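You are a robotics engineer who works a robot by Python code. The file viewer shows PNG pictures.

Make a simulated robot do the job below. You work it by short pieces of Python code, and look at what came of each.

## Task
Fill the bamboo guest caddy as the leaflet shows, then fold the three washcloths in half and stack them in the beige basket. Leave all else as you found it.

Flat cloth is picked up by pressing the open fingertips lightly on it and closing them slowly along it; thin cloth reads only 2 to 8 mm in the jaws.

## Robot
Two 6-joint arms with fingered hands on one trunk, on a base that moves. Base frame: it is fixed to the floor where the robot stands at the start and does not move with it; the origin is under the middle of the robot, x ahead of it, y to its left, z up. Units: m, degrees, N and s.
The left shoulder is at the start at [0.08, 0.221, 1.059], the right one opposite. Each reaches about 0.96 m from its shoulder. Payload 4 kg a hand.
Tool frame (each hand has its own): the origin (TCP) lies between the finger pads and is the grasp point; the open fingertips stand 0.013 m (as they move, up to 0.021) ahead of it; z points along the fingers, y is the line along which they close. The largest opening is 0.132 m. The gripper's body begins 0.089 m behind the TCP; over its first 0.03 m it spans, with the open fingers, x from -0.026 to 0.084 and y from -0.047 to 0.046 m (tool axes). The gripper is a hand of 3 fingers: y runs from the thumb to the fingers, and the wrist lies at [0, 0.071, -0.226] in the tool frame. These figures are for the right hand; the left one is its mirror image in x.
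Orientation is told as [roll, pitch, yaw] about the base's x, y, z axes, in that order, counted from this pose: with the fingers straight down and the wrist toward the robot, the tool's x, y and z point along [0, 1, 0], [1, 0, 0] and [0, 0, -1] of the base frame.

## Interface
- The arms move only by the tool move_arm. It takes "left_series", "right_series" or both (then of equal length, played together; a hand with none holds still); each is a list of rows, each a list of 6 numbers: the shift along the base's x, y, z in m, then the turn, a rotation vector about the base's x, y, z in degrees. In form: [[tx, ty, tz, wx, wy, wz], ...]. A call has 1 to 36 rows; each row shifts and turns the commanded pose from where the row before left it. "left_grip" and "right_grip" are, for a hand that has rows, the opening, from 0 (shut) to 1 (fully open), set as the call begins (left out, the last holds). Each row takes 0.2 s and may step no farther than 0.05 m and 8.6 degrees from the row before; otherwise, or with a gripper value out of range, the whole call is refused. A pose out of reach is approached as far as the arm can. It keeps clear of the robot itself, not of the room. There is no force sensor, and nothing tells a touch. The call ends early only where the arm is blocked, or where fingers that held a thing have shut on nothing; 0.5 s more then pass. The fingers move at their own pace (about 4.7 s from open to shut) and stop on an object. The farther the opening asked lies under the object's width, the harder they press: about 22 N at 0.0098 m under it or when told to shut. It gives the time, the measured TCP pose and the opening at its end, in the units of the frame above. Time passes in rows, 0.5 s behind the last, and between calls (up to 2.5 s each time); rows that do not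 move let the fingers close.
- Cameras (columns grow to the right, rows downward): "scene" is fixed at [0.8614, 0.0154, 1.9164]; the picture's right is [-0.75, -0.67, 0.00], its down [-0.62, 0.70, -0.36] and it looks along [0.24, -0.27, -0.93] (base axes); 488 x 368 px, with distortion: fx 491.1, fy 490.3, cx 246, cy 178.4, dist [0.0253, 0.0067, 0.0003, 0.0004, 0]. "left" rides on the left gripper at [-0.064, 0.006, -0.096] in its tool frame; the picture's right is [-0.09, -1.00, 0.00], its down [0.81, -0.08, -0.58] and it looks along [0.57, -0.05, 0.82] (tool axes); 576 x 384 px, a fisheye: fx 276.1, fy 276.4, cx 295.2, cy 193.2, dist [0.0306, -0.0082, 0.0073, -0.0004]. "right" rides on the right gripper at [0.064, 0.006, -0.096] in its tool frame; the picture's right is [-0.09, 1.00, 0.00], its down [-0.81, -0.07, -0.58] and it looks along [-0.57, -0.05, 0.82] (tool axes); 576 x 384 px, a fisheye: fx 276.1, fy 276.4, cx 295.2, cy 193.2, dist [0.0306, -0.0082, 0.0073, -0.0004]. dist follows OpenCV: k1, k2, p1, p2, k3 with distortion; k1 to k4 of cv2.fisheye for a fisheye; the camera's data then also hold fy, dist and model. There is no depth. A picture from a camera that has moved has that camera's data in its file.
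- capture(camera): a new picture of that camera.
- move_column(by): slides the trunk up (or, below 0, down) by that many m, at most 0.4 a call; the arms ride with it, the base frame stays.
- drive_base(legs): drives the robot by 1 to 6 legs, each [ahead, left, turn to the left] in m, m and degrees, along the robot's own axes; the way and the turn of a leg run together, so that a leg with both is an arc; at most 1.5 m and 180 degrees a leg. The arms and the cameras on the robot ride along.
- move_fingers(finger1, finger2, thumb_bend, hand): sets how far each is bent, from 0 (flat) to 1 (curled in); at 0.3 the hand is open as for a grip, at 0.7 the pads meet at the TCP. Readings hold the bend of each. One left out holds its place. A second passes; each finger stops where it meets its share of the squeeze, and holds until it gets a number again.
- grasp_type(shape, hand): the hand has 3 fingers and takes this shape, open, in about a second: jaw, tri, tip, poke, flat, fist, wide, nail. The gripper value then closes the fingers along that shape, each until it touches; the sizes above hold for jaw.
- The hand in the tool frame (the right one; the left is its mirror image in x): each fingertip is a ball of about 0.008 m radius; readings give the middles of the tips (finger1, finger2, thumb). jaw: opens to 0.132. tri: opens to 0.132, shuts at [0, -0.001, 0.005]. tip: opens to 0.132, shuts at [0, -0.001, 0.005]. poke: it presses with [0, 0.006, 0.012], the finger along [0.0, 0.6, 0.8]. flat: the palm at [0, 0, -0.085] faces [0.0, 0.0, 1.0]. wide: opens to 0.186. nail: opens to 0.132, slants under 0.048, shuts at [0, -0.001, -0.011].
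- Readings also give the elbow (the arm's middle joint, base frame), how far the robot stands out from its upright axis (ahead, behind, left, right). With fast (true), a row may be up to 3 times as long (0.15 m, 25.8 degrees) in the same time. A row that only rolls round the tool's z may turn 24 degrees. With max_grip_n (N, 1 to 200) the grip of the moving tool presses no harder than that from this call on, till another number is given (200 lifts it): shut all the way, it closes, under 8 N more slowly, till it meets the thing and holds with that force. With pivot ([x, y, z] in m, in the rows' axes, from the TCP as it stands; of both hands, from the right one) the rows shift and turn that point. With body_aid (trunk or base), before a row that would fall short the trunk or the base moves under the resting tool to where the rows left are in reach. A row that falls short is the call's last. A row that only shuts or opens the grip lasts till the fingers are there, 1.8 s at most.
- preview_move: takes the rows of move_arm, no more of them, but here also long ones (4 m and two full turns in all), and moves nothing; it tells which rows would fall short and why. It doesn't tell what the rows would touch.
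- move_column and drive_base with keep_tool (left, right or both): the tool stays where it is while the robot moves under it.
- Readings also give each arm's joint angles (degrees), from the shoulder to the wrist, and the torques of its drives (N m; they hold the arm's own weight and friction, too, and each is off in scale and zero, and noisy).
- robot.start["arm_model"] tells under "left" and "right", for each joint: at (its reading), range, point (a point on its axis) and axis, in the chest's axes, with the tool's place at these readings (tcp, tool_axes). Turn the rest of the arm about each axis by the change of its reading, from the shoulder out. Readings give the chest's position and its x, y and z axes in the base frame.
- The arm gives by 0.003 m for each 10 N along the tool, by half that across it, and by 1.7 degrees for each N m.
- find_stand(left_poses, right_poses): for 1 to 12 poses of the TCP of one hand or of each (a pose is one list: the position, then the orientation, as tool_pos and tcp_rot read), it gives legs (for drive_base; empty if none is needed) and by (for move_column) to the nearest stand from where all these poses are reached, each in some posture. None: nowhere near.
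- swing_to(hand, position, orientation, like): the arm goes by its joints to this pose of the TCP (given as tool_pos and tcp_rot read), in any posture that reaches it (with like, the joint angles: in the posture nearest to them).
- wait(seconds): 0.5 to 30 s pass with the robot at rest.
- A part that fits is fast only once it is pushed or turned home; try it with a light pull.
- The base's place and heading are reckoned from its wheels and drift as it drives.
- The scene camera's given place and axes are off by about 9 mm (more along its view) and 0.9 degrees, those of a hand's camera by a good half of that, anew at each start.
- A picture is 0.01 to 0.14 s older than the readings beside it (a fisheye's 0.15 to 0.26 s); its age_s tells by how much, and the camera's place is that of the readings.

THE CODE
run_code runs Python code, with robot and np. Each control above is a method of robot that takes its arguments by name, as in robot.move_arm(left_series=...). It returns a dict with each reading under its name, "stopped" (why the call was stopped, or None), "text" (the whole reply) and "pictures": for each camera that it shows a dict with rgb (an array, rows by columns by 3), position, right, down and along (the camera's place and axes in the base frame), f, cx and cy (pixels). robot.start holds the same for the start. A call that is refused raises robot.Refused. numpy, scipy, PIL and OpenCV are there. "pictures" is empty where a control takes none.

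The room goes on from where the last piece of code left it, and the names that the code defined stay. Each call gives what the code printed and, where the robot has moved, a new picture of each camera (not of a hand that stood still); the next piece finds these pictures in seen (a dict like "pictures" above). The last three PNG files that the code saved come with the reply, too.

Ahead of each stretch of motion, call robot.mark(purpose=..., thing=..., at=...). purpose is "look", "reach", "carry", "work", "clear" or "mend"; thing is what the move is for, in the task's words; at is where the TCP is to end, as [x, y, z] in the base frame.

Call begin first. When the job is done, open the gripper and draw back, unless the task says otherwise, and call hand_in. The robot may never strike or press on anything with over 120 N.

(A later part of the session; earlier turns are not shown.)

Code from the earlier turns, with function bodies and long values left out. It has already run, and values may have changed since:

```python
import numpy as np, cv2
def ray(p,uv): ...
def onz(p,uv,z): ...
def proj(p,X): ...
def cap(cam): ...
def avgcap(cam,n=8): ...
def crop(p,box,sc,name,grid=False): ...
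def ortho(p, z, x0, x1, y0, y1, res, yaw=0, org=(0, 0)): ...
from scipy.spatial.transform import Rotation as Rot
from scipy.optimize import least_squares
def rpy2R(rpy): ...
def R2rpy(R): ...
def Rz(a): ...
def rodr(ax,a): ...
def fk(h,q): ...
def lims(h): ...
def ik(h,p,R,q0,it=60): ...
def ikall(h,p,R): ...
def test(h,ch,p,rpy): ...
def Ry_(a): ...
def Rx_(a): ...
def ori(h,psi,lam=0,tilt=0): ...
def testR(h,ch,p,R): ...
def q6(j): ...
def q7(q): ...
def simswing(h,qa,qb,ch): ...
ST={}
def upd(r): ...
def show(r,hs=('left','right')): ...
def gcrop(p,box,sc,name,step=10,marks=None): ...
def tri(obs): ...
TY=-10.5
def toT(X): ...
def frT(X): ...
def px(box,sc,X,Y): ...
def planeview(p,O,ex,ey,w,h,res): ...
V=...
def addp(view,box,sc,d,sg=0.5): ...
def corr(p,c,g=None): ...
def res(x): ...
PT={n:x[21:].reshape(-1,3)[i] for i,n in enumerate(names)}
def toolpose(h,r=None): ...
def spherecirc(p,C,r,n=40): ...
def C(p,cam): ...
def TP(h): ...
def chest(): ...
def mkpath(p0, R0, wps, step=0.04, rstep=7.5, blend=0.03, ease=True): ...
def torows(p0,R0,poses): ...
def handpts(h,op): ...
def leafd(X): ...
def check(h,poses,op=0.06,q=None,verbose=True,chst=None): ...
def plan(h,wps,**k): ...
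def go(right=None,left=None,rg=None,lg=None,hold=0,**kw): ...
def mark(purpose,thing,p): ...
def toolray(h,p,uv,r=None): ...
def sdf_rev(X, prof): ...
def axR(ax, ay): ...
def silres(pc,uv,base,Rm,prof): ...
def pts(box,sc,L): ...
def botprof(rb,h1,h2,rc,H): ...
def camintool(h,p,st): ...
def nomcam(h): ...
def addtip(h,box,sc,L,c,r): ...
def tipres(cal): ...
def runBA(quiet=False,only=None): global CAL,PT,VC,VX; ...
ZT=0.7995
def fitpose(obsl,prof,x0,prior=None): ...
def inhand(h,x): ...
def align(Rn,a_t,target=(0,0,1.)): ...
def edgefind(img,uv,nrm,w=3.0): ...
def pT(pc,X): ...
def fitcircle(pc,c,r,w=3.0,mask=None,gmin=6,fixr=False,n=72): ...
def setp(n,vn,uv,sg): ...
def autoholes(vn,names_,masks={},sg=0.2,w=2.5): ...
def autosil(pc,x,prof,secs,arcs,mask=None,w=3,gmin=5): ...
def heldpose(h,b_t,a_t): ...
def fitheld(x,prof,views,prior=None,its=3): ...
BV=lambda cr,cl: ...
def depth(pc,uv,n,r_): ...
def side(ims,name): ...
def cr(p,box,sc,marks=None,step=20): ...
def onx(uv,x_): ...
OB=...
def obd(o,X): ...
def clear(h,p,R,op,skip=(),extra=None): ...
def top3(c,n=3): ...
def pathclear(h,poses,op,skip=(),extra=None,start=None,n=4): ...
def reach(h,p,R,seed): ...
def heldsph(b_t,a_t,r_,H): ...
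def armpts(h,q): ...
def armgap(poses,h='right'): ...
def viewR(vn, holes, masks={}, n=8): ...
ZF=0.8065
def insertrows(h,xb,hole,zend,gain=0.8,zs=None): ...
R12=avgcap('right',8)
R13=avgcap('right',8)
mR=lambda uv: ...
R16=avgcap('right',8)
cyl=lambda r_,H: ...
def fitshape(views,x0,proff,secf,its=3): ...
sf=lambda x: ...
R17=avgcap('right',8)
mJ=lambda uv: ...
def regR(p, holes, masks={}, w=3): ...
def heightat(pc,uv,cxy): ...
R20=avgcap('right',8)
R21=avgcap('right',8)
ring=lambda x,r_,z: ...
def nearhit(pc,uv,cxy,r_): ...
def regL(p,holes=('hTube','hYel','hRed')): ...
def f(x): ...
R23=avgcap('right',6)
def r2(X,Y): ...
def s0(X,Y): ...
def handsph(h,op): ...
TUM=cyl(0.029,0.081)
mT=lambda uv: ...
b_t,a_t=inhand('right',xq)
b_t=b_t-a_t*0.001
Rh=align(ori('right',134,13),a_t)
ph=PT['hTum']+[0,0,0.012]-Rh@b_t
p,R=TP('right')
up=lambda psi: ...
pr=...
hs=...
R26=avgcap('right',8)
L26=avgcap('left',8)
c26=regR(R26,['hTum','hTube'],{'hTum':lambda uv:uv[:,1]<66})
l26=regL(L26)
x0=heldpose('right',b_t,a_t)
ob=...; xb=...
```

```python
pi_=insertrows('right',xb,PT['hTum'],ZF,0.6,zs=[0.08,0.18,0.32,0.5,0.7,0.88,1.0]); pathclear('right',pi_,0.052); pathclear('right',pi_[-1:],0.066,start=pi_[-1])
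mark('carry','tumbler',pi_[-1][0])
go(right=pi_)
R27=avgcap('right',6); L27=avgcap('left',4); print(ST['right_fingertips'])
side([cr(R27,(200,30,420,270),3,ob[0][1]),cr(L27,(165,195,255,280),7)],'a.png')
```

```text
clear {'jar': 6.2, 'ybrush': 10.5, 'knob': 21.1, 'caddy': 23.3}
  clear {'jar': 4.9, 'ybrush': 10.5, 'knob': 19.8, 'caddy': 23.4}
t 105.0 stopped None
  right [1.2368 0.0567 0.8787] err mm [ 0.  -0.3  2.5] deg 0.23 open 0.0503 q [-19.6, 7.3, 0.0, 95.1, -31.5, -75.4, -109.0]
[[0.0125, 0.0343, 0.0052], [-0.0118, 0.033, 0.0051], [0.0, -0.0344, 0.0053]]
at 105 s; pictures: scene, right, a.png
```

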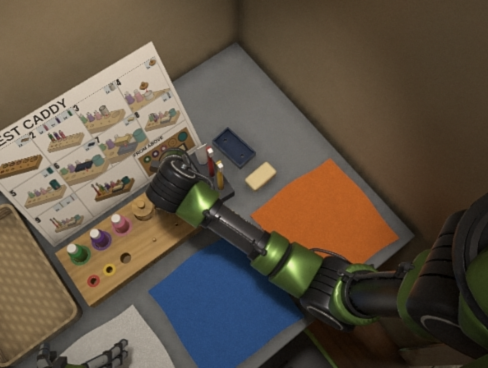

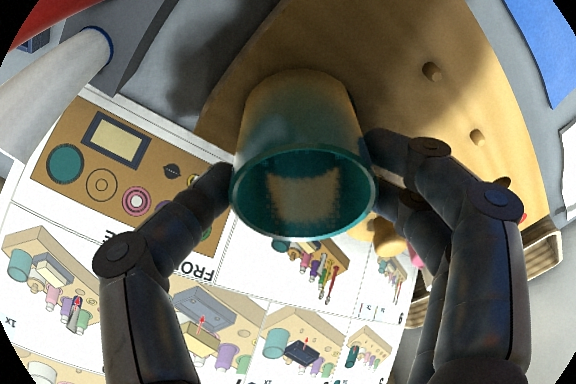

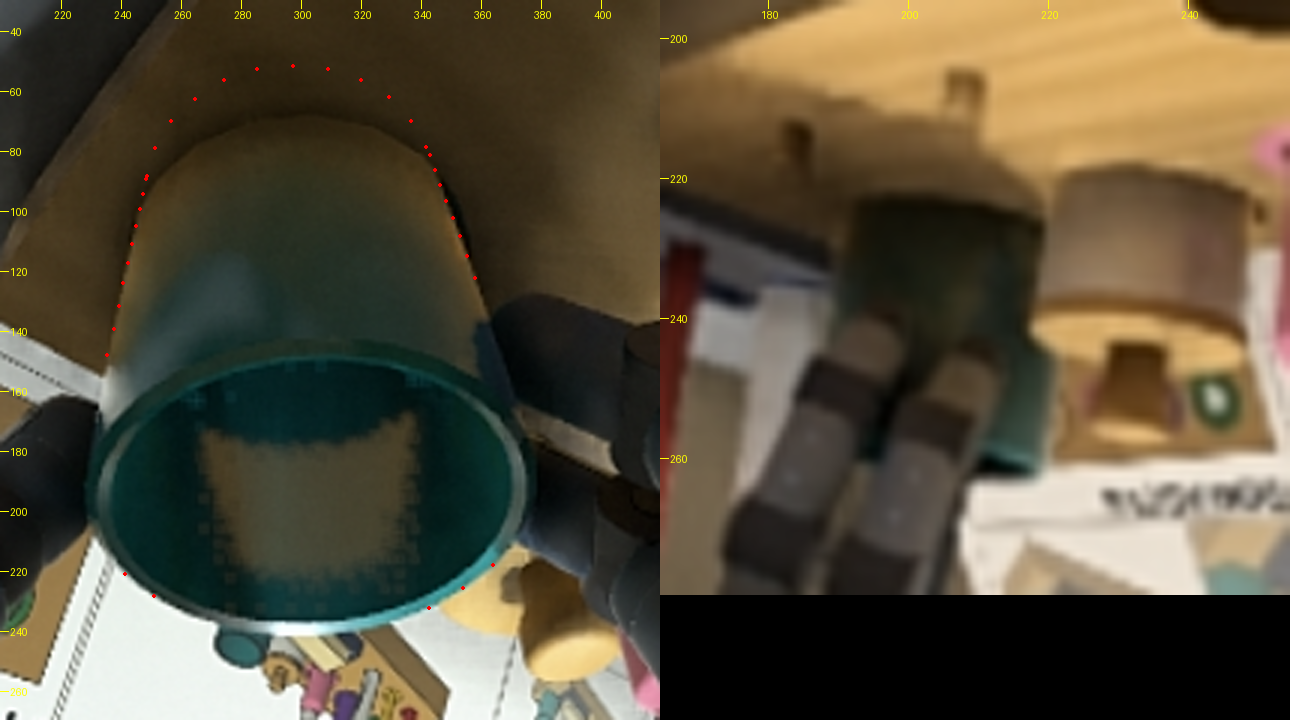

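```python
ZF=0.808
OB['tum']=('cyl',1.2364,0.0573,0.029,0.890); OB['jar']=('cyl',1.2413,0.1235,0.024,0.874); OB['knob']=('cyl',1.2413,0.1235,0.009,0.894)
OB['dish']=('box',1.252,-0.143,0.05,0.0275,0.818,7)
SN=[0,10,90,25,-70,130]
def tst(nm,psi,tip,op,skip=(),lam=0,tl=0,seed=SN,off=0.0):
    R=ori('right',psi,lam,tl); p=np.array(tip)-R@np.array([0,off,0.005]); print(nm,psi,lam,tl,top3(clear('right',p,R,op,skip),4),reach('right',p,R,seed),reach('right',p+[0,0,0.06],R,seed)[1:])
tst('dish',-173,(1.252,-0.143,0.811),0.116)
tst('dishplace',-91,(1.1708,0.1148,0.85),0.116)
tst('soap',-87,(1.152,-0.146,0.814),0.09,('dish',))
for psi in(-95,-110,-125): tst('tube',psi,(1.262,-0.0565,0.88),0.04,('dish','soap'))
for psi in(-90,-105,-120): tst('tubeplace',psi,(1.176,0.2177,0.887),0.04)
for psi in(-95,-115,-135): tst('red',psi,(1.2214,-0.053,0.915),0.03,('dish','soap','tube'))
for psi in(-90,-110,-130): tst('redplace',psi,(1.177,0.2996,0.922),0.03)
```

```text
dish -173 0 0 {'table': 2.5, 'soap': 4.3, 'dish': 6.3, 'leaf': 37.2} (array([ 10.,   9.,  83.,  14., -54., 159.]), np.float64(0.0), 13) (np.float64(0.0), 11)
dishplace -91 0 0 {'caddy': 3.3, 'tum': 15.4, 'table': 41.5, 'pink': 44.3} (array([-16.,   9.,  90.,  38., -86., 108.]), np.float64(0.0), 29) (np.float64(0.0), 21)
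soap -87 0 0 {'table': 5.5, 'soap': 7.0, 'holder': 9.6, 'ybrush': 30.0} (array([  19.,    8.,   85.,   38., -107.,   74.]), np.float64(0.0), 8) (np.float64(0.0001), 1)
tube -95 0 0 {'tube': 4.0, 'rbrush': 6.2, 'holder': 39.2, 'tum': 39.8} (array([  6.,  21.,  78.,  40., -98.,  95.]), np.float64(0.0), 17) (np.float64(0.0001), 10)
tube -110 0 0 {'tube': 4.0, 'rbrush': 6.4, 'holder': 39.1, 'ybrush': 43.5} (array([  6.,  18.,  83.,  39., -89., 108.]), np.float64(0.0), 26) (np.float64(0.0), 18)
tube -125 0 0 {'rbrush': 0.5, 'tube': 4.0, 'ybrush': 35.2, 'holder': 39.0} (array([  5.,  15.,  87.,  34., -81., 121.]), np.float64(0.0002), 34) (np.float64(0.0), 26)
tubeplace -90 0 0 {'pink': 29.9, 'caddy': 40.3, 'purple': 42.9, 'green': 48.9} (array([-27.,  16.,  86.,  35., -83., 119.]), np.float64(0.0002), 32) (np.float64(0.0), 24)
tubeplace -105 0 0 {'purple': 33.8, 'pink': 38.6, 'green': 39.9, 'caddy': 40.3} (array([-28.,  14.,  90.,  29., -75., 133.]), np.float64(0.0002), 39) (np.float64(0.0), 31)
tubeplace -120 0 0 {'purple': 23.5, 'green': 33.9, 'caddy': 40.3, 'pink': 46.5} (array([-30.,  12.,  92.,  20., -69., 149.]), np.float64(0.0), 23) (np.float64(0.0), 20)
red -95 0 0 {'rbrush': 6.1, 'ybrush': 21.2, 'tum': 52.7, 'holder': 74.0} (array([   6.,   15.,   93.,   42., -104.,  101.]), np.float64(0.0001), 11) (np.float64(0.0002), 4)
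red -115 0 0 {'rbrush': 6.9, 'ybrush': 12.2, 'tum': 54.2, 'holder': 74.0} (array([  6.,  11.,  97.,  37., -93., 117.]), np.float64(0.0), 22) (np.float64(0.0), 15)
red -135 0 0 {'ybrush': 3.0, 'rbrush': 6.7, 'tum': 59.6, 'holder': 74.0} (array([  4.,   8., 102.,  29., -82., 134.]), np.float64(0.0001), 33) (np.float64(0.0), 24)
redplace -90 0 0 {'green': 37.7, 'purple': 47.0, 'basket': 56.6, 'caddy': 75.3} (array([-35.,  24.,  81.,  32., -81., 127.]), np.float64(0.0), 34) (np.float64(0.0), 27)
redplace -110 0 0 {'green': 45.2, 'purple': 52.4, 'basket': 57.1, 'caddy': 75.3} (array([-37.,  21.,  85.,  22., -72., 147.]), np.float64(0.0), 25) (np.float64(0.0), 22)
redplace -130 0 0 {'green': 37.6, 'basket': 58.6, 'purple': 60.0, 'caddy': 75.3} (array([-40.,  19.,  87.,   7., -68., 169.]), np.float64(0.0), 3) (np.float64(0.0), 2)
at 105 s; pictures: none, as the robot has not moved
```

```python
from scipy.interpolate import PchipInterpolator
def fkT(h,q):
    cp,cR=chest(); t,R,P,_=fk(h,q); return toT(cR@t+cp),Rz(-TY)@cR@R,toT(P@cR.T+cp)
def ikT(h,p,R,seed):
    cp,cR=chest(); return ik(h,cR.T@(frT(p)-cp),cR.T@Rz(TY)@R,seed)[0]
def qwrist(h,w,q567,seed):
    so=least_squares(lambda a:fkT(h,np.r_[a,q567])[2][4]-w,seed[:3]); return np.r_[so.x,q567]
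def jointpath(h,qs,ts=None,step=0.048,rstep=8.45):
    qs=np.array(qs); ts=np.linspace(0,1,len(qs)) if ts is None else ts; f=PchipInterpolator(ts,qs)
    tt=np.linspace(0,1,600); P=[fkT(h,f(t))[:2] for t in tt]
    ds=[max(np.linalg.norm(b[0]-a[0])/step,np.degrees(Rot.from_matrix(b[1]@a[1].T).magnitude())/rstep) for a,b in zip(P[:-1],P[1:])]
    cs=np.r_[0,np.cumsum(ds)]; N=int(np.ceil(cs[-1]+0.9)); w=np.ones(N); w[0]=w[-1]=0.55; ss=np.cumsum(w)/w.sum()*cs[-1]
    return [fkT(h,f(np.interp(s_,cs,tt)))[:2] for s_ in ss]
p,R=TP('right'); qa=q6(ST['right_joint angles'])
Rg=ori('right',-172.9,0); pg=np.array([1.2522,-0.1435,0.811])-Rg@np.array([0,0,0.005]); pre=pg+[0,0,0.045]
q0=ikT('right',p,R,qa); q1=ikT('right',p+[0,0,0.05],R,qa); q2=ikT('right',np.array([1.205,0.075,1.01]),ori('right',122,14),q1)
qe=ikT('right',pre,Rg,SN); qd=ikT('right',pre+[-0.005,-0.02,0.09],ori('right',-160,0),qe)
q3=qwrist('right',np.array([1.085,0.03,1.24]),[-22,-75,-45],q2); q4=qwrist('right',np.array([1.08,-0.10,1.24]),[0,-70,45],q3); q5=qwrist('right',np.array([1.13,-0.18,1.23]),[14,-70,115],q4)
print(np.array([q0,q1,q2,q3,q4,q5,qd,qe]).round(0))
pj=jointpath('right',[q0,q1,q2,q3,q4,q5,qd,qe],[0,0.06,0.17,0.36,0.6,0.8,0.92,1]); print(len(pj))
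check('right',pj,0.112); w=pathclear('right',pj[2:],0.112,start=pj[1],n=6); w=pathclear('right',pj[:3],0.07); armgap(pj)
print(np.array([a[0] for a in pj[::3]]).round(3))
```

```text
[[ -20.    8.   94.  -31.  -75. -109.]
 [ -19.    9.  101.  -30.  -82. -113.]
 [ -26.   11.  113.  -39. -102. -107.]
 [ -17.    4.  124.  -22.  -75.  -45.]
 [   5.    1.  128.    0.  -70.   45.]
 [  15.    9.  116.   14.  -70.  115.]
 [  15.   13.  101.   22.  -80.  148.]
 [  10.    9.   90.   13.  -62.  160.]]
43
right 43 rows {'err': 0.0, 'marg': 11.599, 'wallR': 0.02, 'wallL': 0.366, 'leaf': 0.038, 'dq': 11.58, 'elbz': 1.033, 'mj': (42, 5)} q [ 10.   9.  90.  13. -62. 160.] elb [ 0.84 -0.09  1.07] wr [ 1.18 -0.15  1.09]
  clear {'wallR': 24.2, 'soap': 30.8, 'dish': 31.9, 'leaf': 40.2, 'table': 47.5, 'rbrush': 51.1}
  clear {'tum': 6.5, 'jar': 8.0, 'ybrush': 10.0, 'knob': 19.6}
  gap to other arm 0.246
[[ 1.238  0.058  0.905]
 [ 1.212  0.078  1.022]
 [ 1.254  0.094  1.065]
 [ 1.283  0.097  1.113]
 [ 1.3    0.077  1.157]
 [ 1.313  0.027  1.185]
 [ 1.318 -0.04   1.2  ]
 [ 1.312 -0.112  1.201]
 [ 1.297 -0.173  1.186]
 [ 1.283 -0.218  1.158]
 [ 1.277 -0.252  1.122]
 [ 1.278 -0.26   1.081]
 [ 1.279 -0.223  1.027]
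 [ 1.253 -0.171  0.963]
 [ 1.252 -0.143  0.861]]
at 105 s; pictures: none, as the robot has not moved
```

```python
mark('clear','tumbler',pj[6][0])
go(right=[],rg=0.49,hold=1)
go(right=pj[:7])
mark('reach','soap dish',pre)
pp,RR=TP('right'); print(np.degrees(Rot.from_matrix(pj[7][1]@RR.T).magnitude()))
try: go(right=pj[7:],rg=0.85)
except robot.Refused as e: print('refused',e)
R28=avgcap('right',8); c28=C(R28,'right')
side([cr(R28,(120,10,480,240),4)],'a.png'); print(ST['right_fingertips'])
```

```text
t 106.1 stopped None
  right [1.2362 0.0569 0.8766]  open 0.0636 q [-19.7, 7.3, 0.0, 94.9, -31.5, -75.2, -108.8]
t 108.1 stopped None
  right [1.2546 0.0935 1.0645] err mm [ 0.3 -0.1 -0.3] deg 0.36 open 0.0638 q [-23.3, 8.0, 0.0, 119.9, -33.8, -90.8, -84.4]
8.610093749133695
t 116.0 stopped None
  right [ 1.2519 -0.1435  0.8607] err mm [-0.3  0.  -0.3] deg 0.30 open 0.1134 q [10.3, 9.2, 0.0, 90.8, 12.8, -62.0, 160.3]
[[0.0119, 0.0639, 0.0064], [-0.0126, 0.0634, 0.0065], [0.0, -0.0652, 0.0034]]
at 116 s; pictures: scene, right, a.png
```

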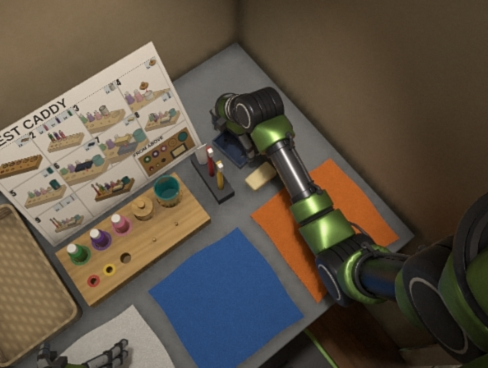

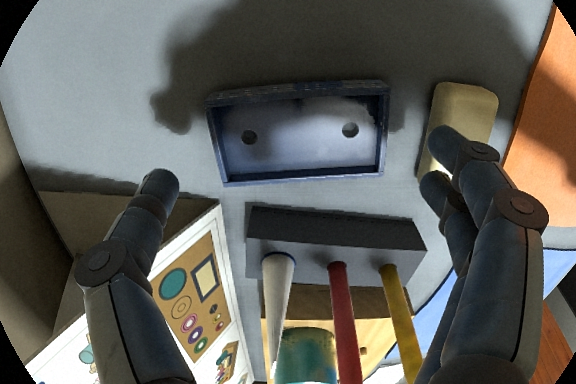

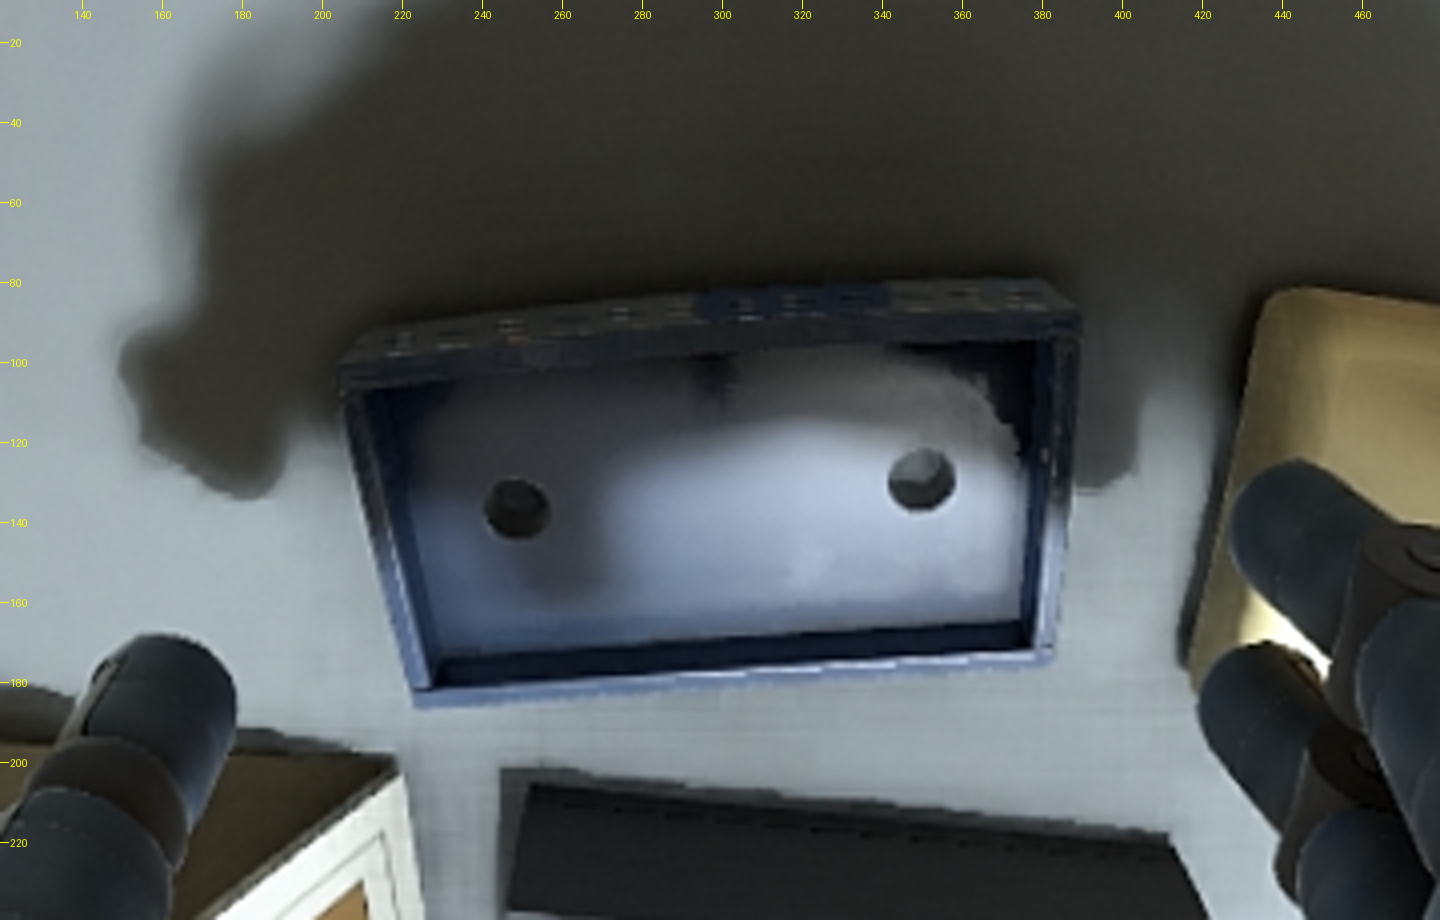

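```python
for vn,p_ in (('R12',R12),('R13',R13),('R16',R16),('R17',R17),('R20',R20),('R21',R21),('R28',R28)): V[vn]=dict(p=p_,cam='right',grp=0)
for vn,hs_ in (('R2',(1,2)),('R3',(1,2)),('R4',(1,2)),('R12',(2,)),('R13',(2,)),('R16',(1,2)),('R17',(2,)),('R20',(1,2)),('R21',(1,2)),('R28',(1,2))):
    pc=C(V[vn]['p'],'right')
    for k in hs_:
        n='dh%d'%k
        try: c,rr,q,e=fitcircle(pc,PT[n],0.0048,w=4,n=36); c,rr,q,e=fitcircle(pc,c,rr,w=2,n=36)
        except Exception: print('fail',vn,n); continue
        print(vn,n,((c-PT[n])*1000).round(1)[:2],round(rr,4),len(q),round(e,2))
        if e<0.25 and 0.0042<rr<0.0055: setp(n,vn,pT(pc,c)[0],0.25)
addp('R28',(120,10),4,dict(dishFL=(414,710),dishNL=(1055,665),dishNR=(1081,314),dishFR=(339,367),leafBR=(402,773)),0.6)
runBA(only=['d','hP','peg','hR','hY','hTub'])
```

```text
R2 dh1 [ 1. -0.] 0.0039 36 0.13
R2 dh2 [ 1.3 -0.3] 0.0039 36 0.1
R3 dh1 [0.7 0.3] 0.0049 36 0.06
R3 dh2 [0.8 0.1] 0.0048 36 0.08
R4 dh1 [-0.5 -0.3] 0.0048 36 0.07
R4 dh2 [-0.8 -0.3] 0.0046 36 0.09
R12 dh2 [-0.3  2.5] 0.0047 36 0.05
R13 dh2 [-0.7  1.6] 0.0048 36 0.08
R16 dh1 [-1.2  3.4] 0.0046 36 0.1
R16 dh2 [-0.4  3.3] 0.0046 36 0.09
R17 dh2 [-0.2  2.4] 0.0047 36 0.11
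R20 dh1 [-0.8  2.7] 0.0046 36 0.07
R20 dh2 [0.2 2.9] 0.0043 36 0.12
R21 dh1 [-0.7  2.1] 0.0046 36 0.16
R21 dh2 [0.1 2.1] 0.0044 36 0.11
R28 dh1 [-2.   1.8] 0.005 36 0.11
R28 dh2 [-1.8  1.6] 0.0048 36 0.1
rms 0.55
{'left': array([-0.0001,  0.003 , -0.0014,  0.0967, -0.1173,  0.1792]), 'right': array([-0.0023,  0.0014,  0.0026, -0.5428,  0.291 , -0.3187]), 'scene': array([ 0.0045, -0.0087,  0.0024, -0.3466,  1.1952,  0.1159])}
sd [0.0006 0.0005 0.0007 0.1065 0.1344 0.116  0.0005 0.0005 0.0006 0.1215 0.1155 0.0822] [0.0006 0.0005 0.0007]
tips [-0.2883  0.6375] [-0.9 -0.3  0.1  0.2 -0.6 -0.8 -0.6 -0.6  1.1  1.3  1.   0.3 -0.4 -0.2 -0.   0.   0.4  0.4  0.  -0.5  0.3  0.1  0.1 -0.5 -0.5 -0.6 -0.6  0.1 -0.3 -0.6  1.1
  1.   0.9]
dh1 [ 1.2217 -0.1456  0.808 ]
dh2 [ 1.2806 -0.1385  0.8081]
dishFL [ 1.2969 -0.1084  0.817 ]
dishFR [ 1.3027 -0.1634  0.8175]
dishNL [ 1.1982 -0.1203  0.8163]
dishNR [ 1.2057 -0.1749  0.8175]
hPink [1.2409 0.1837 0.8385]
hPur [1.2415 0.2373 0.8384]
hRed [1.1764 0.2989 0.8388]
hTube [1.1757 0.2173 0.8386]
hYel [1.1761 0.2591 0.8388]
peg1 [1.1702 0.1443 0.8419]
peg2 [1.1693 0.085  0.8422]
at 116 s; pictures: none, as the robot has not moved
```

```python
c28=C(R28,'right')
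print('soap far edge',toT(onz(c28,pts((120,10),4,[(1190,670),(1215,480),(1262,310)]),ZT+0.002)).round(4))
h1=fitcircle(c28,PT['dh1'],0.0047,n=36)[0]; h2=fitcircle(c28,PT['dh2'],0.0047,n=36)[0]; cen=(h1+h2)/2; ang=np.degrees(np.arctan2(*(h2-h1)[[1,0]])); print(cen,ang)
Rg=ori('right',ang-180,0,-1.0); pg=np.r_[cen[:2],0.8115]-Rg@np.array([0,-0.0003,0.005]); print(pg)
mark('reach','soap dish',pg)
go(right=plan('right',[(pg+[0,0,0.028],Rg),(pg,Rg)],step=0.016))
go(right=[],rg=0.0,hold=1,max_grip_n=10); print(ST['right_fingertips'])
R29=avgcap('right',8); c29=C(R29,'right')
h1,_,q1_,_=fitcircle(c29,h1,0.0047,w=4,n=36); h2,_,q2_,_=fitcircle(c29,h2,0.0047,w=4,n=36); print(h1,h2,np.linalg.norm(h2-h1))
side([cr(R29,(150,80,450,280),4,np.vstack([q1_,q2_]))],'a.png')
```

```text
soap far edge [[ 1.1656 -0.1115  0.8015]
 [ 1.1712 -0.1474  0.8015]
 [ 1.1702 -0.176   0.8015]]
[ 1.2506 -0.142   0.8081] 6.864256859988732
[ 1.2504 -0.1421  0.8165]
t 117.5 stopped None
  right [ 1.2505 -0.143   0.8163] err mm [ 0.1 -0.9 -0.2] deg 0.29 open 0.1134 q [9.9, 9.5, 0.0, 83.2, 12.5, -55.6, 159.5]
t 119.0 stopped None
  right [ 1.2507 -0.1426  0.8164]  open 0.096 q [9.8, 9.4, 0.0, 83.3, 12.5, -55.6, 159.6]
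[[0.0121, 0.0558, 0.0059], [-0.0114, 0.0558, 0.0047], [-0.0001, -0.0555, 0.004]]
[ 1.2204 -0.1452  0.808 ] [ 1.2797 -0.1384  0.8081] 0.059679398492360834
at 119 s; pictures: scene, right, a.png
```

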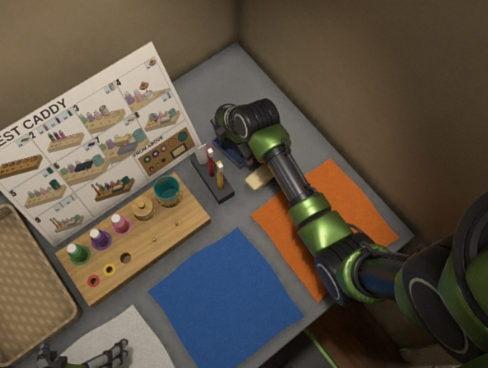

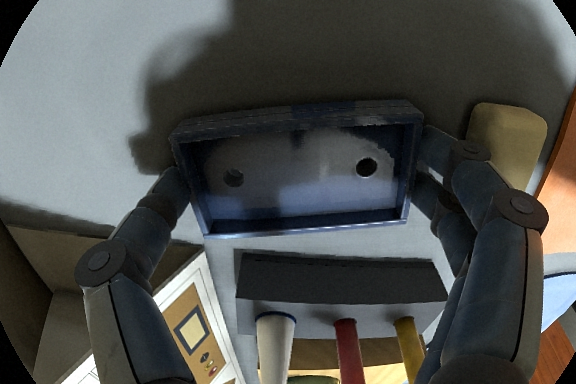

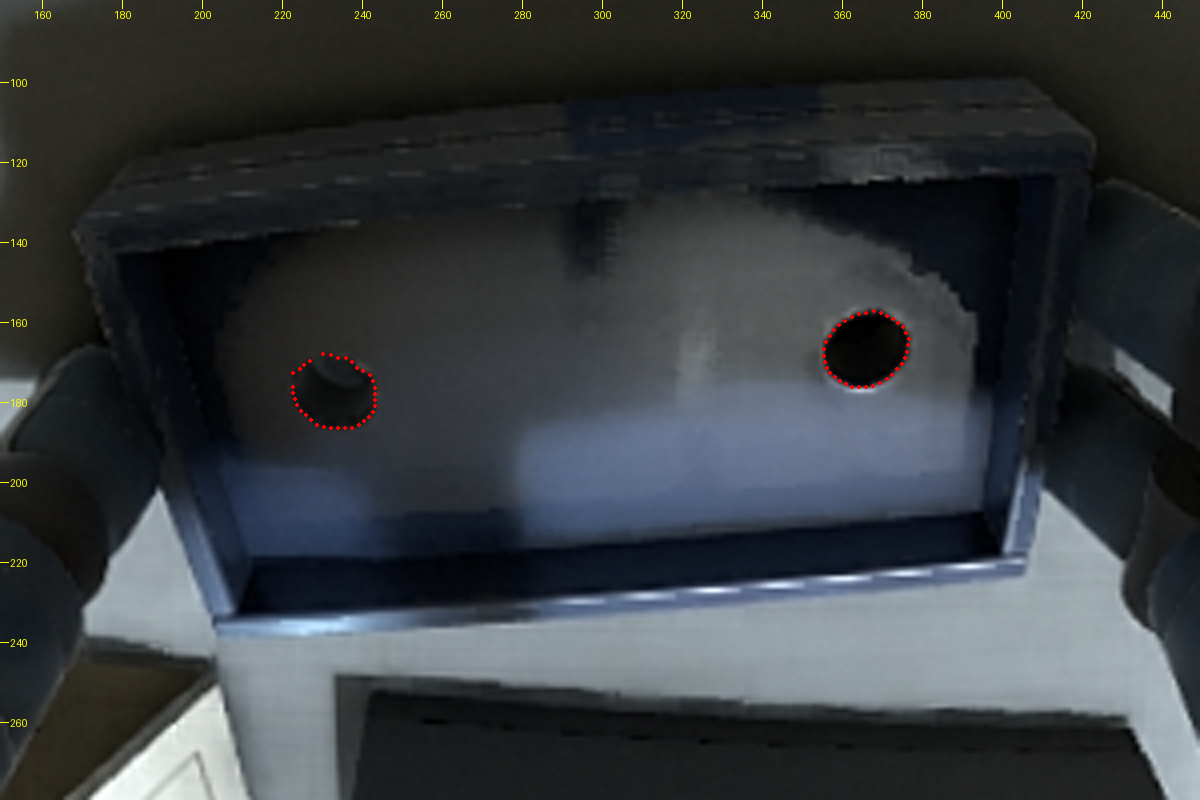

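```python
p,R=TP('right'); dish_t=dict(h1=R.T@(h1-p),h2=R.T@(h2-p),up=R.T@np.array([0,0,1.])); print(dish_t)
ims=[]
PV={'R26':(R26,['hTum','hTube'],{'hTum':lambda uv:uv[:,1]<66}),'R23':(R23,['hTum'],{}),'R27':(R27,[],{})}
PC={}
for vn,(p_,hs_,m) in PV.items():
    pc=regR(p_,hs_,m); PC[vn]=pc
    for n in('peg1','peg2'):
        u=pT(pc,PT[n])[0]; b=(int(u[0])-15,max(int(u[1])-15,0)); print(vn,n,b)
        ims.append(cr(p_,(b[0],b[1],b[0]+30,b[1]+30),8,None,10))
side(ims,'a.png')
```

```text
{'h1': array([-0.0011,  0.0302,  0.009 ]), 'h2': array([-0.0007, -0.0294,  0.0076]), 'up': array([ 0.0035,  0.0209, -0.9998])}
   hTum [-0.  -0.1] 21 0.15
   hTube [-0.3 -0.3] 72 0.06
R26 peg1 (431, 89)
R26 peg2 (386, 31)
   hTum [-1.   0.4] 43 0.33
R23 peg1 (411, 83)
R23 peg2 (364, 0)
R27 peg1 (461, 124)
R27 peg2 (417, 58)
at 119 s; pictures: a.png
```

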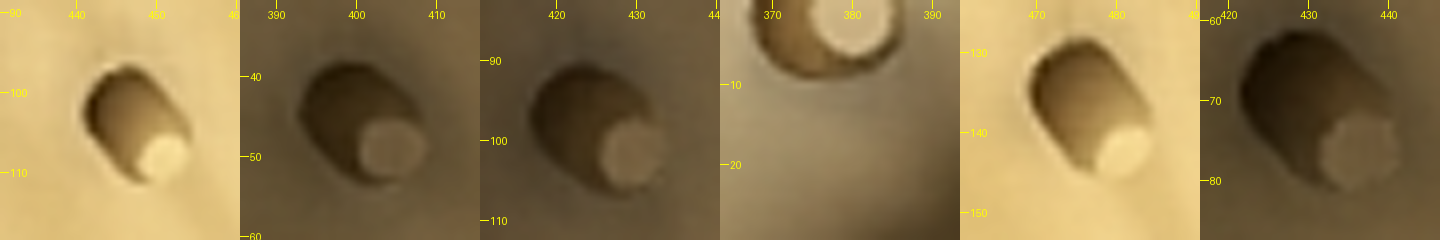

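```python
tp={'peg1':[(PC['R26'],(450.9,108.25)),(PC['R23'],(429.4,101.6)),(PC['R27'],(481,142.6))],'peg2':[(PC['R26'],(404.5,49)),(PC['R23'],(379.9,1.6)),(PC['R27'],(436.4,76.5))]}
for n,o in tp.items():
    X,e=tri(o+[(VC['L3'],pT(VC['L3'],PT[n]+[0,0,0.004])[0])]); print(n,toT(X),e)
    for z in(0.846,0.848): print('  ',z,[toT(onz(pc,uv,z))[0][:2].round(4).tolist() for pc,uv in o])
print('bases',toT(onz(PC['R26'],[(446.2,102.3),(399.3,44.5)],0.8385)),toT(onz(PC['R23'],[(423.3,96.7)],0.8385)),toT(onz(PC['R27'],[(475.4,135),(429.3,68.6)],0.8385)))
```

```text
peg1 [1.1699 0.1449 0.8461] [[-0.7, -0.8], [1.4, -0.2], [-0.3, 1.1], [0.1, -0.1]]
   0.846 [[1.1698, 0.1461], [1.1707, 0.1447], [1.1694, 0.1443]]
   0.848 [[1.1699, 0.1442], [1.1712, 0.1436], [1.1695, 0.1417]]
peg2 [1.1694 0.0852 0.8461] [[-1.0, -0.4], [1.7, -0.6], [-0.2, 1.1], [0.1, -0.1]]
   0.846 [[1.1691, 0.0859], [1.1702, 0.0851], [1.169, 0.0849]]
   0.848 [[1.1691, 0.0848], [1.1708, 0.0849], [1.1691, 0.0834]]
bases [[1.1698 0.1456 0.8385]
 [1.1694 0.0854 0.8385]] [[1.1708 0.144  0.8385]] [[1.1694 0.1444 0.8385]
 [1.1689 0.0841 0.8385]]
at 119 s; pictures: none, as the robot has not moved
```

```python
PEG1=np.array([1.1699,0.1449,0.8385]); PEG2=np.array([1.1694,0.0852,0.8385]); OB.pop('dish')
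def frame(a,b,up):
    e1=(b-a)/np.linalg.norm(b-a); e2=np.cross(up,e1); e2/=np.linalg.norm(e2); return np.stack([e1,e2,np.cross(e1,e2)],1)
def dishpose(dt,zfloor):
    Ft=frame(dt['h1'],dt['h2'],dt['up']); Fw=frame(PEG2,PEG1,np.array([0,0,1.])); Rn=Fw@Ft.T
    return np.r_[((PEG1+PEG2)/2)[:2],zfloor]-Rn@((dt['h1']+dt['h2'])/2),Rn
ph,Rh=dishpose(dish_t,0.846+0.007+0.0085); print(ph,R2rpy(Rh))
hs=np.array([(x_,y_,0.008,0.009) for x_ in(-0.02,0,0.02) for y_ in(-0.042,-0.02,0,0.02,0.042)])
p,R=TP('right')
pr=plan('right',[(p+[0,-0.003,0.06],R),((1.245,-0.15,1.015),ori('right',-160,0)),((1.21,0.0,1.03),ori('right',-122,0)),((1.175,0.105,0.99),ori('right',-98,0)),(ph+[0,0,0.055],Rh),(ph,Rh)],step=0.045,rstep=8,blend=0.035)
check('right',pr,0.096); w=pathclear('right',pr[1:],0.096,(),hs,start=pr[0],n=6); g=armgap(pr)
```

```text
[1.1705 0.1156 0.8698] [  0.1992  -1.3444 -90.1655]
right 17 rows {'err': 0.0, 'marg': 10.931, 'wallR': 0.103, 'wallL': 0.344, 'leaf': 0.039, 'dq': 7.656, 'elbz': 1.004, 'mj': (1, 5)} q [-16.   9.  92.  37. -89. 110.] elb [ 0.84 -0.05  1.07] wr [1.17 0.05 1.1 ]
  clear {'tum': 10.6, 'caddy': 14.1, 'soap': 18.3, 'jar': 18.4, 'table': 22.3, 'rbrush': 24.2}
  gap to other arm 0.19
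at 119 s; pictures: none, as the robot has not moved
```

```python
mark('carry','soap dish',ph-[0,0,0.0145])
go(right=pr); print(ST['right_fingertips'])
R30=avgcap('right',8); L30=avgcap('left',8); c30=C(R30,'right')
p,R=TP('right')
h1,r1,q1_,_=fitcircle(c30,p+R@dish_t['h1'],0.0047,w=4,n=36); h2,r2_,q2_,_=fitcircle(c30,p+R@dish_t['h2'],0.0047,w=4,n=36); print(h1,h2,np.linalg.norm(h2-h1),r1,r2_)
print('in tool',R.T@(h1-p),R.T@(h2-p))
side([cr(R30,(130,0,480,290),3,np.vstack([q1_,q2_]))],'a.png'); side([cr(L30,(140,185,270,260),9)],'b.png')
```

```text
t 123.0 stopped None
  right [1.17   0.1161 0.8697] err mm [-0.5  0.4 -0.1] deg 0.32 open 0.0961 q [-16.3, 8.9, 0.0, 92.8, 37.1, -89.0, 110.1]
[[0.0121, 0.0558, 0.0059], [-0.0125, 0.0554, 0.0067], [-0.0001, -0.0555, 0.004]]
[1.1678 0.0855 0.8612] [1.1681 0.1451 0.8615] 0.05959318451509645 0.004846782300759388 0.004751033207666606
in tool [-0.0021  0.0304  0.009 ] [-0.002  -0.0292  0.0076]
at 123 s; pictures: scene, right, a.png, b.png
```

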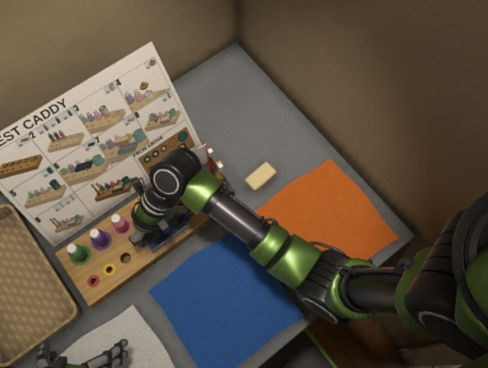

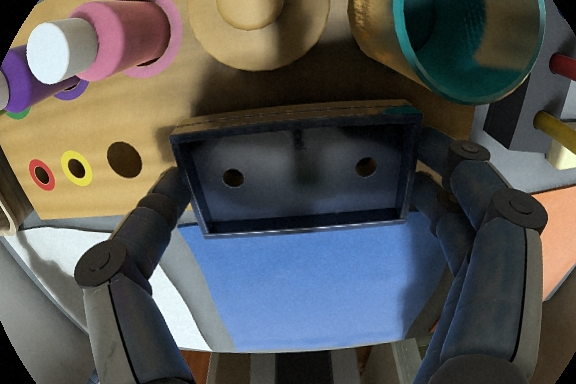

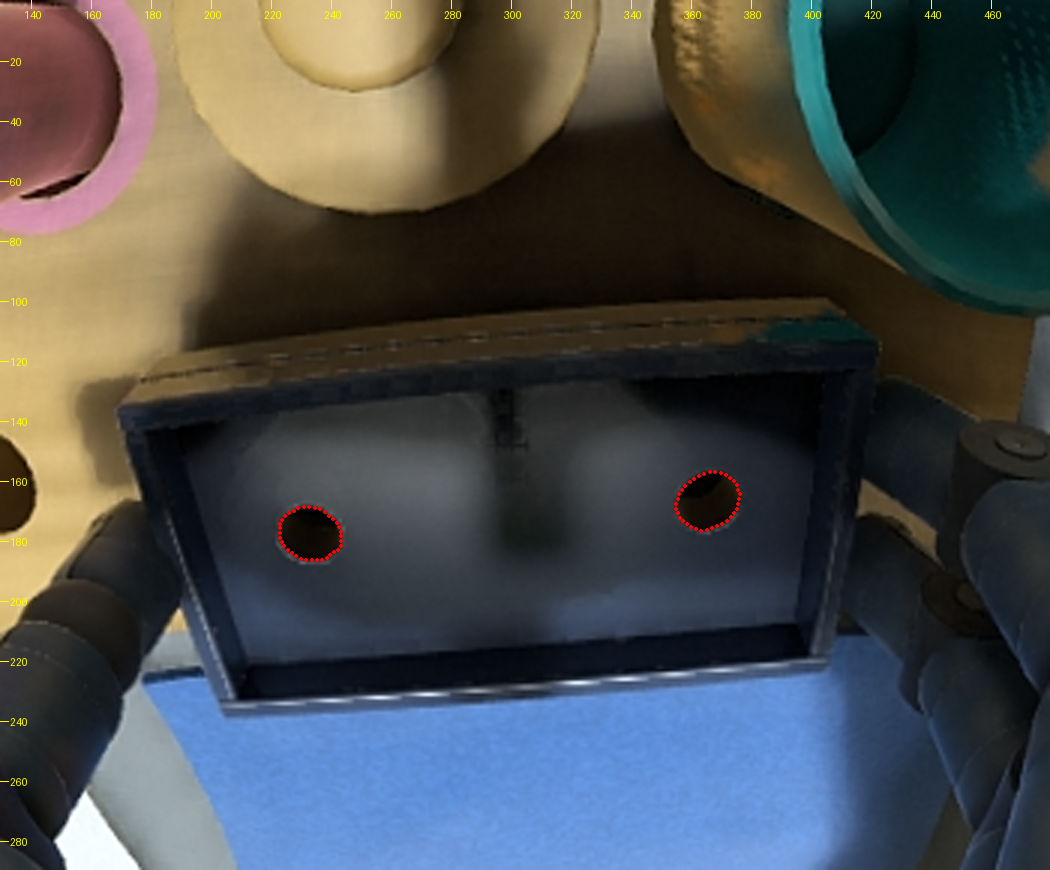

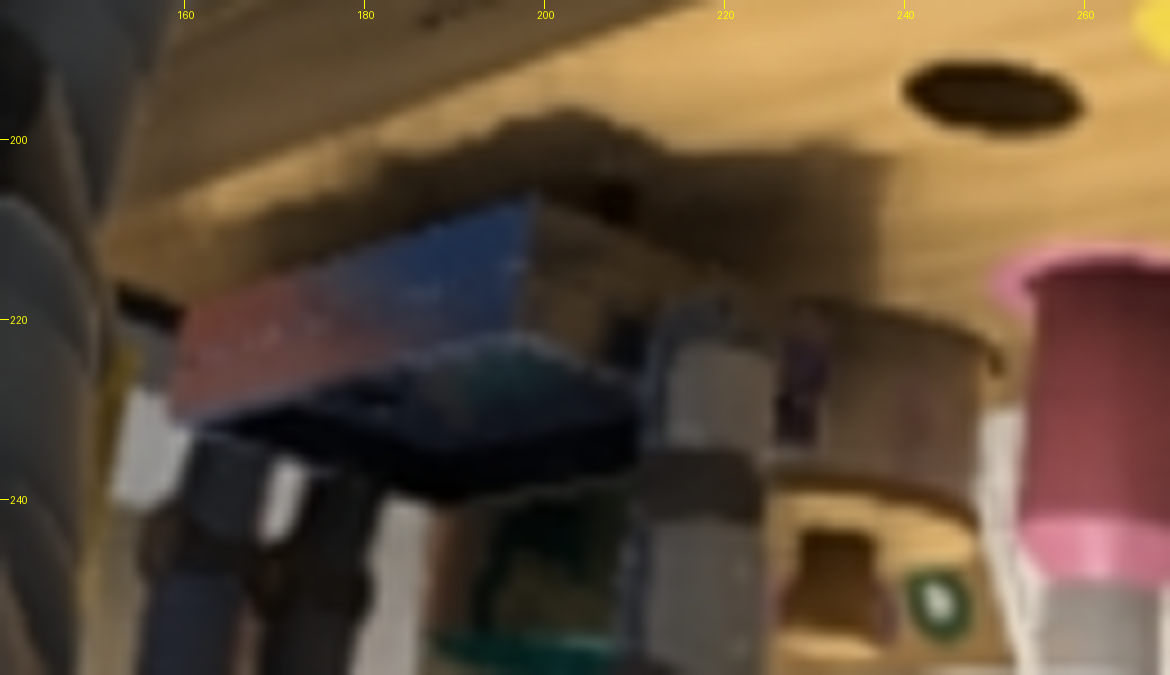

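```python
c30=regR(R30,['hTube','hYel','hRed'],w=4)
c,rr,q,e=fitcircle(C(R30,'right'),PT['hPink'],0.0224,w=4,mask=lambda uv:(uv[:,0]>125)&(uv[:,1]>5),fixr=True); print('pink ring',((c-PT['hPink'])*1000).round(1),len(q),e)
print('front edge',toT(onz(c30,[(45,219.5),(150,216)],0.8385)),'map',PT['cFL'],PT['cFR'])
h1,r1,q1_,_=fitcircle(c30,h1,0.0047,w=4,n=36); h2,r2_,q2_,_=fitcircle(c30,h2,0.0047,w=4,n=36)
print('offsets',((h1-PEG2)*1000).round(1),((h2-PEG1)*1000).round(1))
l30=regL(L30)
cn={'nearleft_top':((519,335),(224,716)),'nearright_top':((168,416),(829,667)),'farright_top':((452,503),(880,343))}
for k,(a,b) in cn.items():
    X,e=tri([(l30,px((140,185),9,*a)),(c30,px((130,0),3,*b))]); print(k,toT(X).round(4),e,'right only',toT(onz(c30,px((130,0),3,*b),h1[2]+0.0095))[0].round(4))
```

```text
hTube [-1.6 -1.7] 72 0.21
   hYel [-1.7 -2.4] 72 0.23
   hRed [-1.7 -2.9] 72 0.28
pink ring [-2.2 -0.7  0. ] 29 0.15292279658095942
front edge [[1.1367 0.3274 0.8385]
 [1.1335 0.2172 0.8385]] map [1.1372 0.3345 0.8385] [1.1343 0.0154 0.8385]
offsets [ 0.1  2.6 22.7] [-0.1  2.5 23. ]
  L shift [-0.4   0.21] 3
nearleft_top [1.1442 0.1657 0.8732] [[0.4, -0.1], [0.7, 0.8]] right only [1.1424 0.1672 0.8707]
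nearright_top [1.1428 0.0678 0.8725] [[0.6, -0.4], [1.2, 1.8]] right only [1.1424 0.0677 0.8707]
farright_top [1.1977 0.0689 0.872 ] [[-0.1, 0.0], [-0.2, -0.3]] right only [1.1971 0.0681 0.8707]
at 123 s; pictures: none, as the robot has not moved
```

```python
def regR6(p,circ,lines=(),w=4,h='right'):
    pc0=C(p,h); E=[]
    for nm,r_,m in circ:
        try: c,rr,q,e=fitcircle(pc0,PT[nm],r_,mask=m,w=w,fixr=True)
        except Exception: print('fail',nm); continue
        if e<0.4 and len(q)>10: E.append((nm,r_,q))
        else: print('skip',nm,e,len(q))
    def f(x):
        pc=corr(pc0,x); out=[x/np.r_[[.001]*3,[.15]*3]]
        for nm,r_,q in E:
            X=toT(onz(pc,q,PT[nm][2])); out.append((np.linalg.norm(X[:,:2]-PT[nm][:2],axis=1)-r_)/0.0003*np.sqrt(8/len(q)))
        for a,b,q in lines:
            X=toT(onz(pc,q,a[2])); d=(b-a)[:2]/np.linalg.norm((b-a)[:2]); out.append(((X[:,0]-a[0])*d[1]-(X[:,1]-a[1])*d[0])/0.0005)
        return np.concatenate(out)
    so=least_squares(f,np.zeros(6),x_scale=[.001]*3+[.1]*3,loss='soft_l1'); print('  reg',so.x.round(4),'cam shift mm',(toT(corr(pc0,so.x)['position']-pc0['position'])*1000).round(1),'rms',np.sqrt(np.mean(so.fun**2)).round(2)); return corr(pc0,so.x)
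c30=regR6(R30,[('hTube',0.0122,None),('hYel',0.0134,None),('hRed',0.0134,None),('hPink',0.0224,lambda uv:(uv[:,0]>125)&(uv[:,1]>5))],[(PT['cFL'],PT['cFR'],[(45,219.5),(150,216)])])
def dishholes(pc):
    a,_,qa,_=fitcircle(pc,h1,0.0047,w=4,n=36); b,_,qb,_=fitcircle(pc,h2,0.0047,w=4,n=36); o=toT(pc['position'])
    k=0.0596/np.linalg.norm(a-b); return o+(a-o)*k,o+(b-o)*k
h1,h2=dishholes(c30); print('offsets',((h1-PEG2)*1000).round(1),((h2-PEG1)*1000).round(1))
for k,(a,b) in cn.items():
    X,e=tri([(l30,px((140,185),9,*a)),(c30,px((130,0),3,*b))]); print(k,toT(X).round(4),e)
```

```text
reg [ 0.0001 -0.0006 -0.0026  0.0657 -0.1968  0.0812] cam shift mm [ 2.  -0.2  1.7] rms 0.48
offsets [ 0.5  0.5 24.4] [ 0.4  0.4 24.6]
nearleft_top [1.144  0.1647 0.8733] [[-0.2, 0.0], [-0.3, -0.3]]
nearright_top [1.143  0.0658 0.8728] [[0.0, -0.0], [0.1, 0.1]]
farright_top [1.1982 0.0666 0.872 ] [[-0.6, 0.3], [-1.8, -2.2]]
at 123 s; pictures: none, as the robot has not moved
```

```python
p,R=TP('right'); d=np.array([-0.0008,-0.0004,0])
mark('carry','soap dish',p+d-[0,0,0.0168])
go(right=[(p+d-[0,0,z],R) for z in(0.003,0.007,0.010,0.0135,0.0168)]); print(ST['right_fingertips'])
R31=avgcap('right',8); L31=avgcap('left',8)
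side([cr(R31,(150,80,450,260),4,np.vstack([q1_,q2_]))],'a.png'); side([cr(L31,(140,180,270,255),9)],'b.png')
```

```text
t 124.3 stopped None
  right [1.1696 0.1155 0.8562] err mm [ 0.4 -0.2  3.3] deg 0.17 open 0.096 q [-16.3, 8.7, 0.0, 90.7, 37.2, -87.1, 108.6]
[[0.0121, 0.0558, 0.0059], [-0.0122, 0.0563, 0.0047], [-0.0001, -0.0555, 0.004]]
at 124 s; pictures: scene, right, a.png, b.png
```

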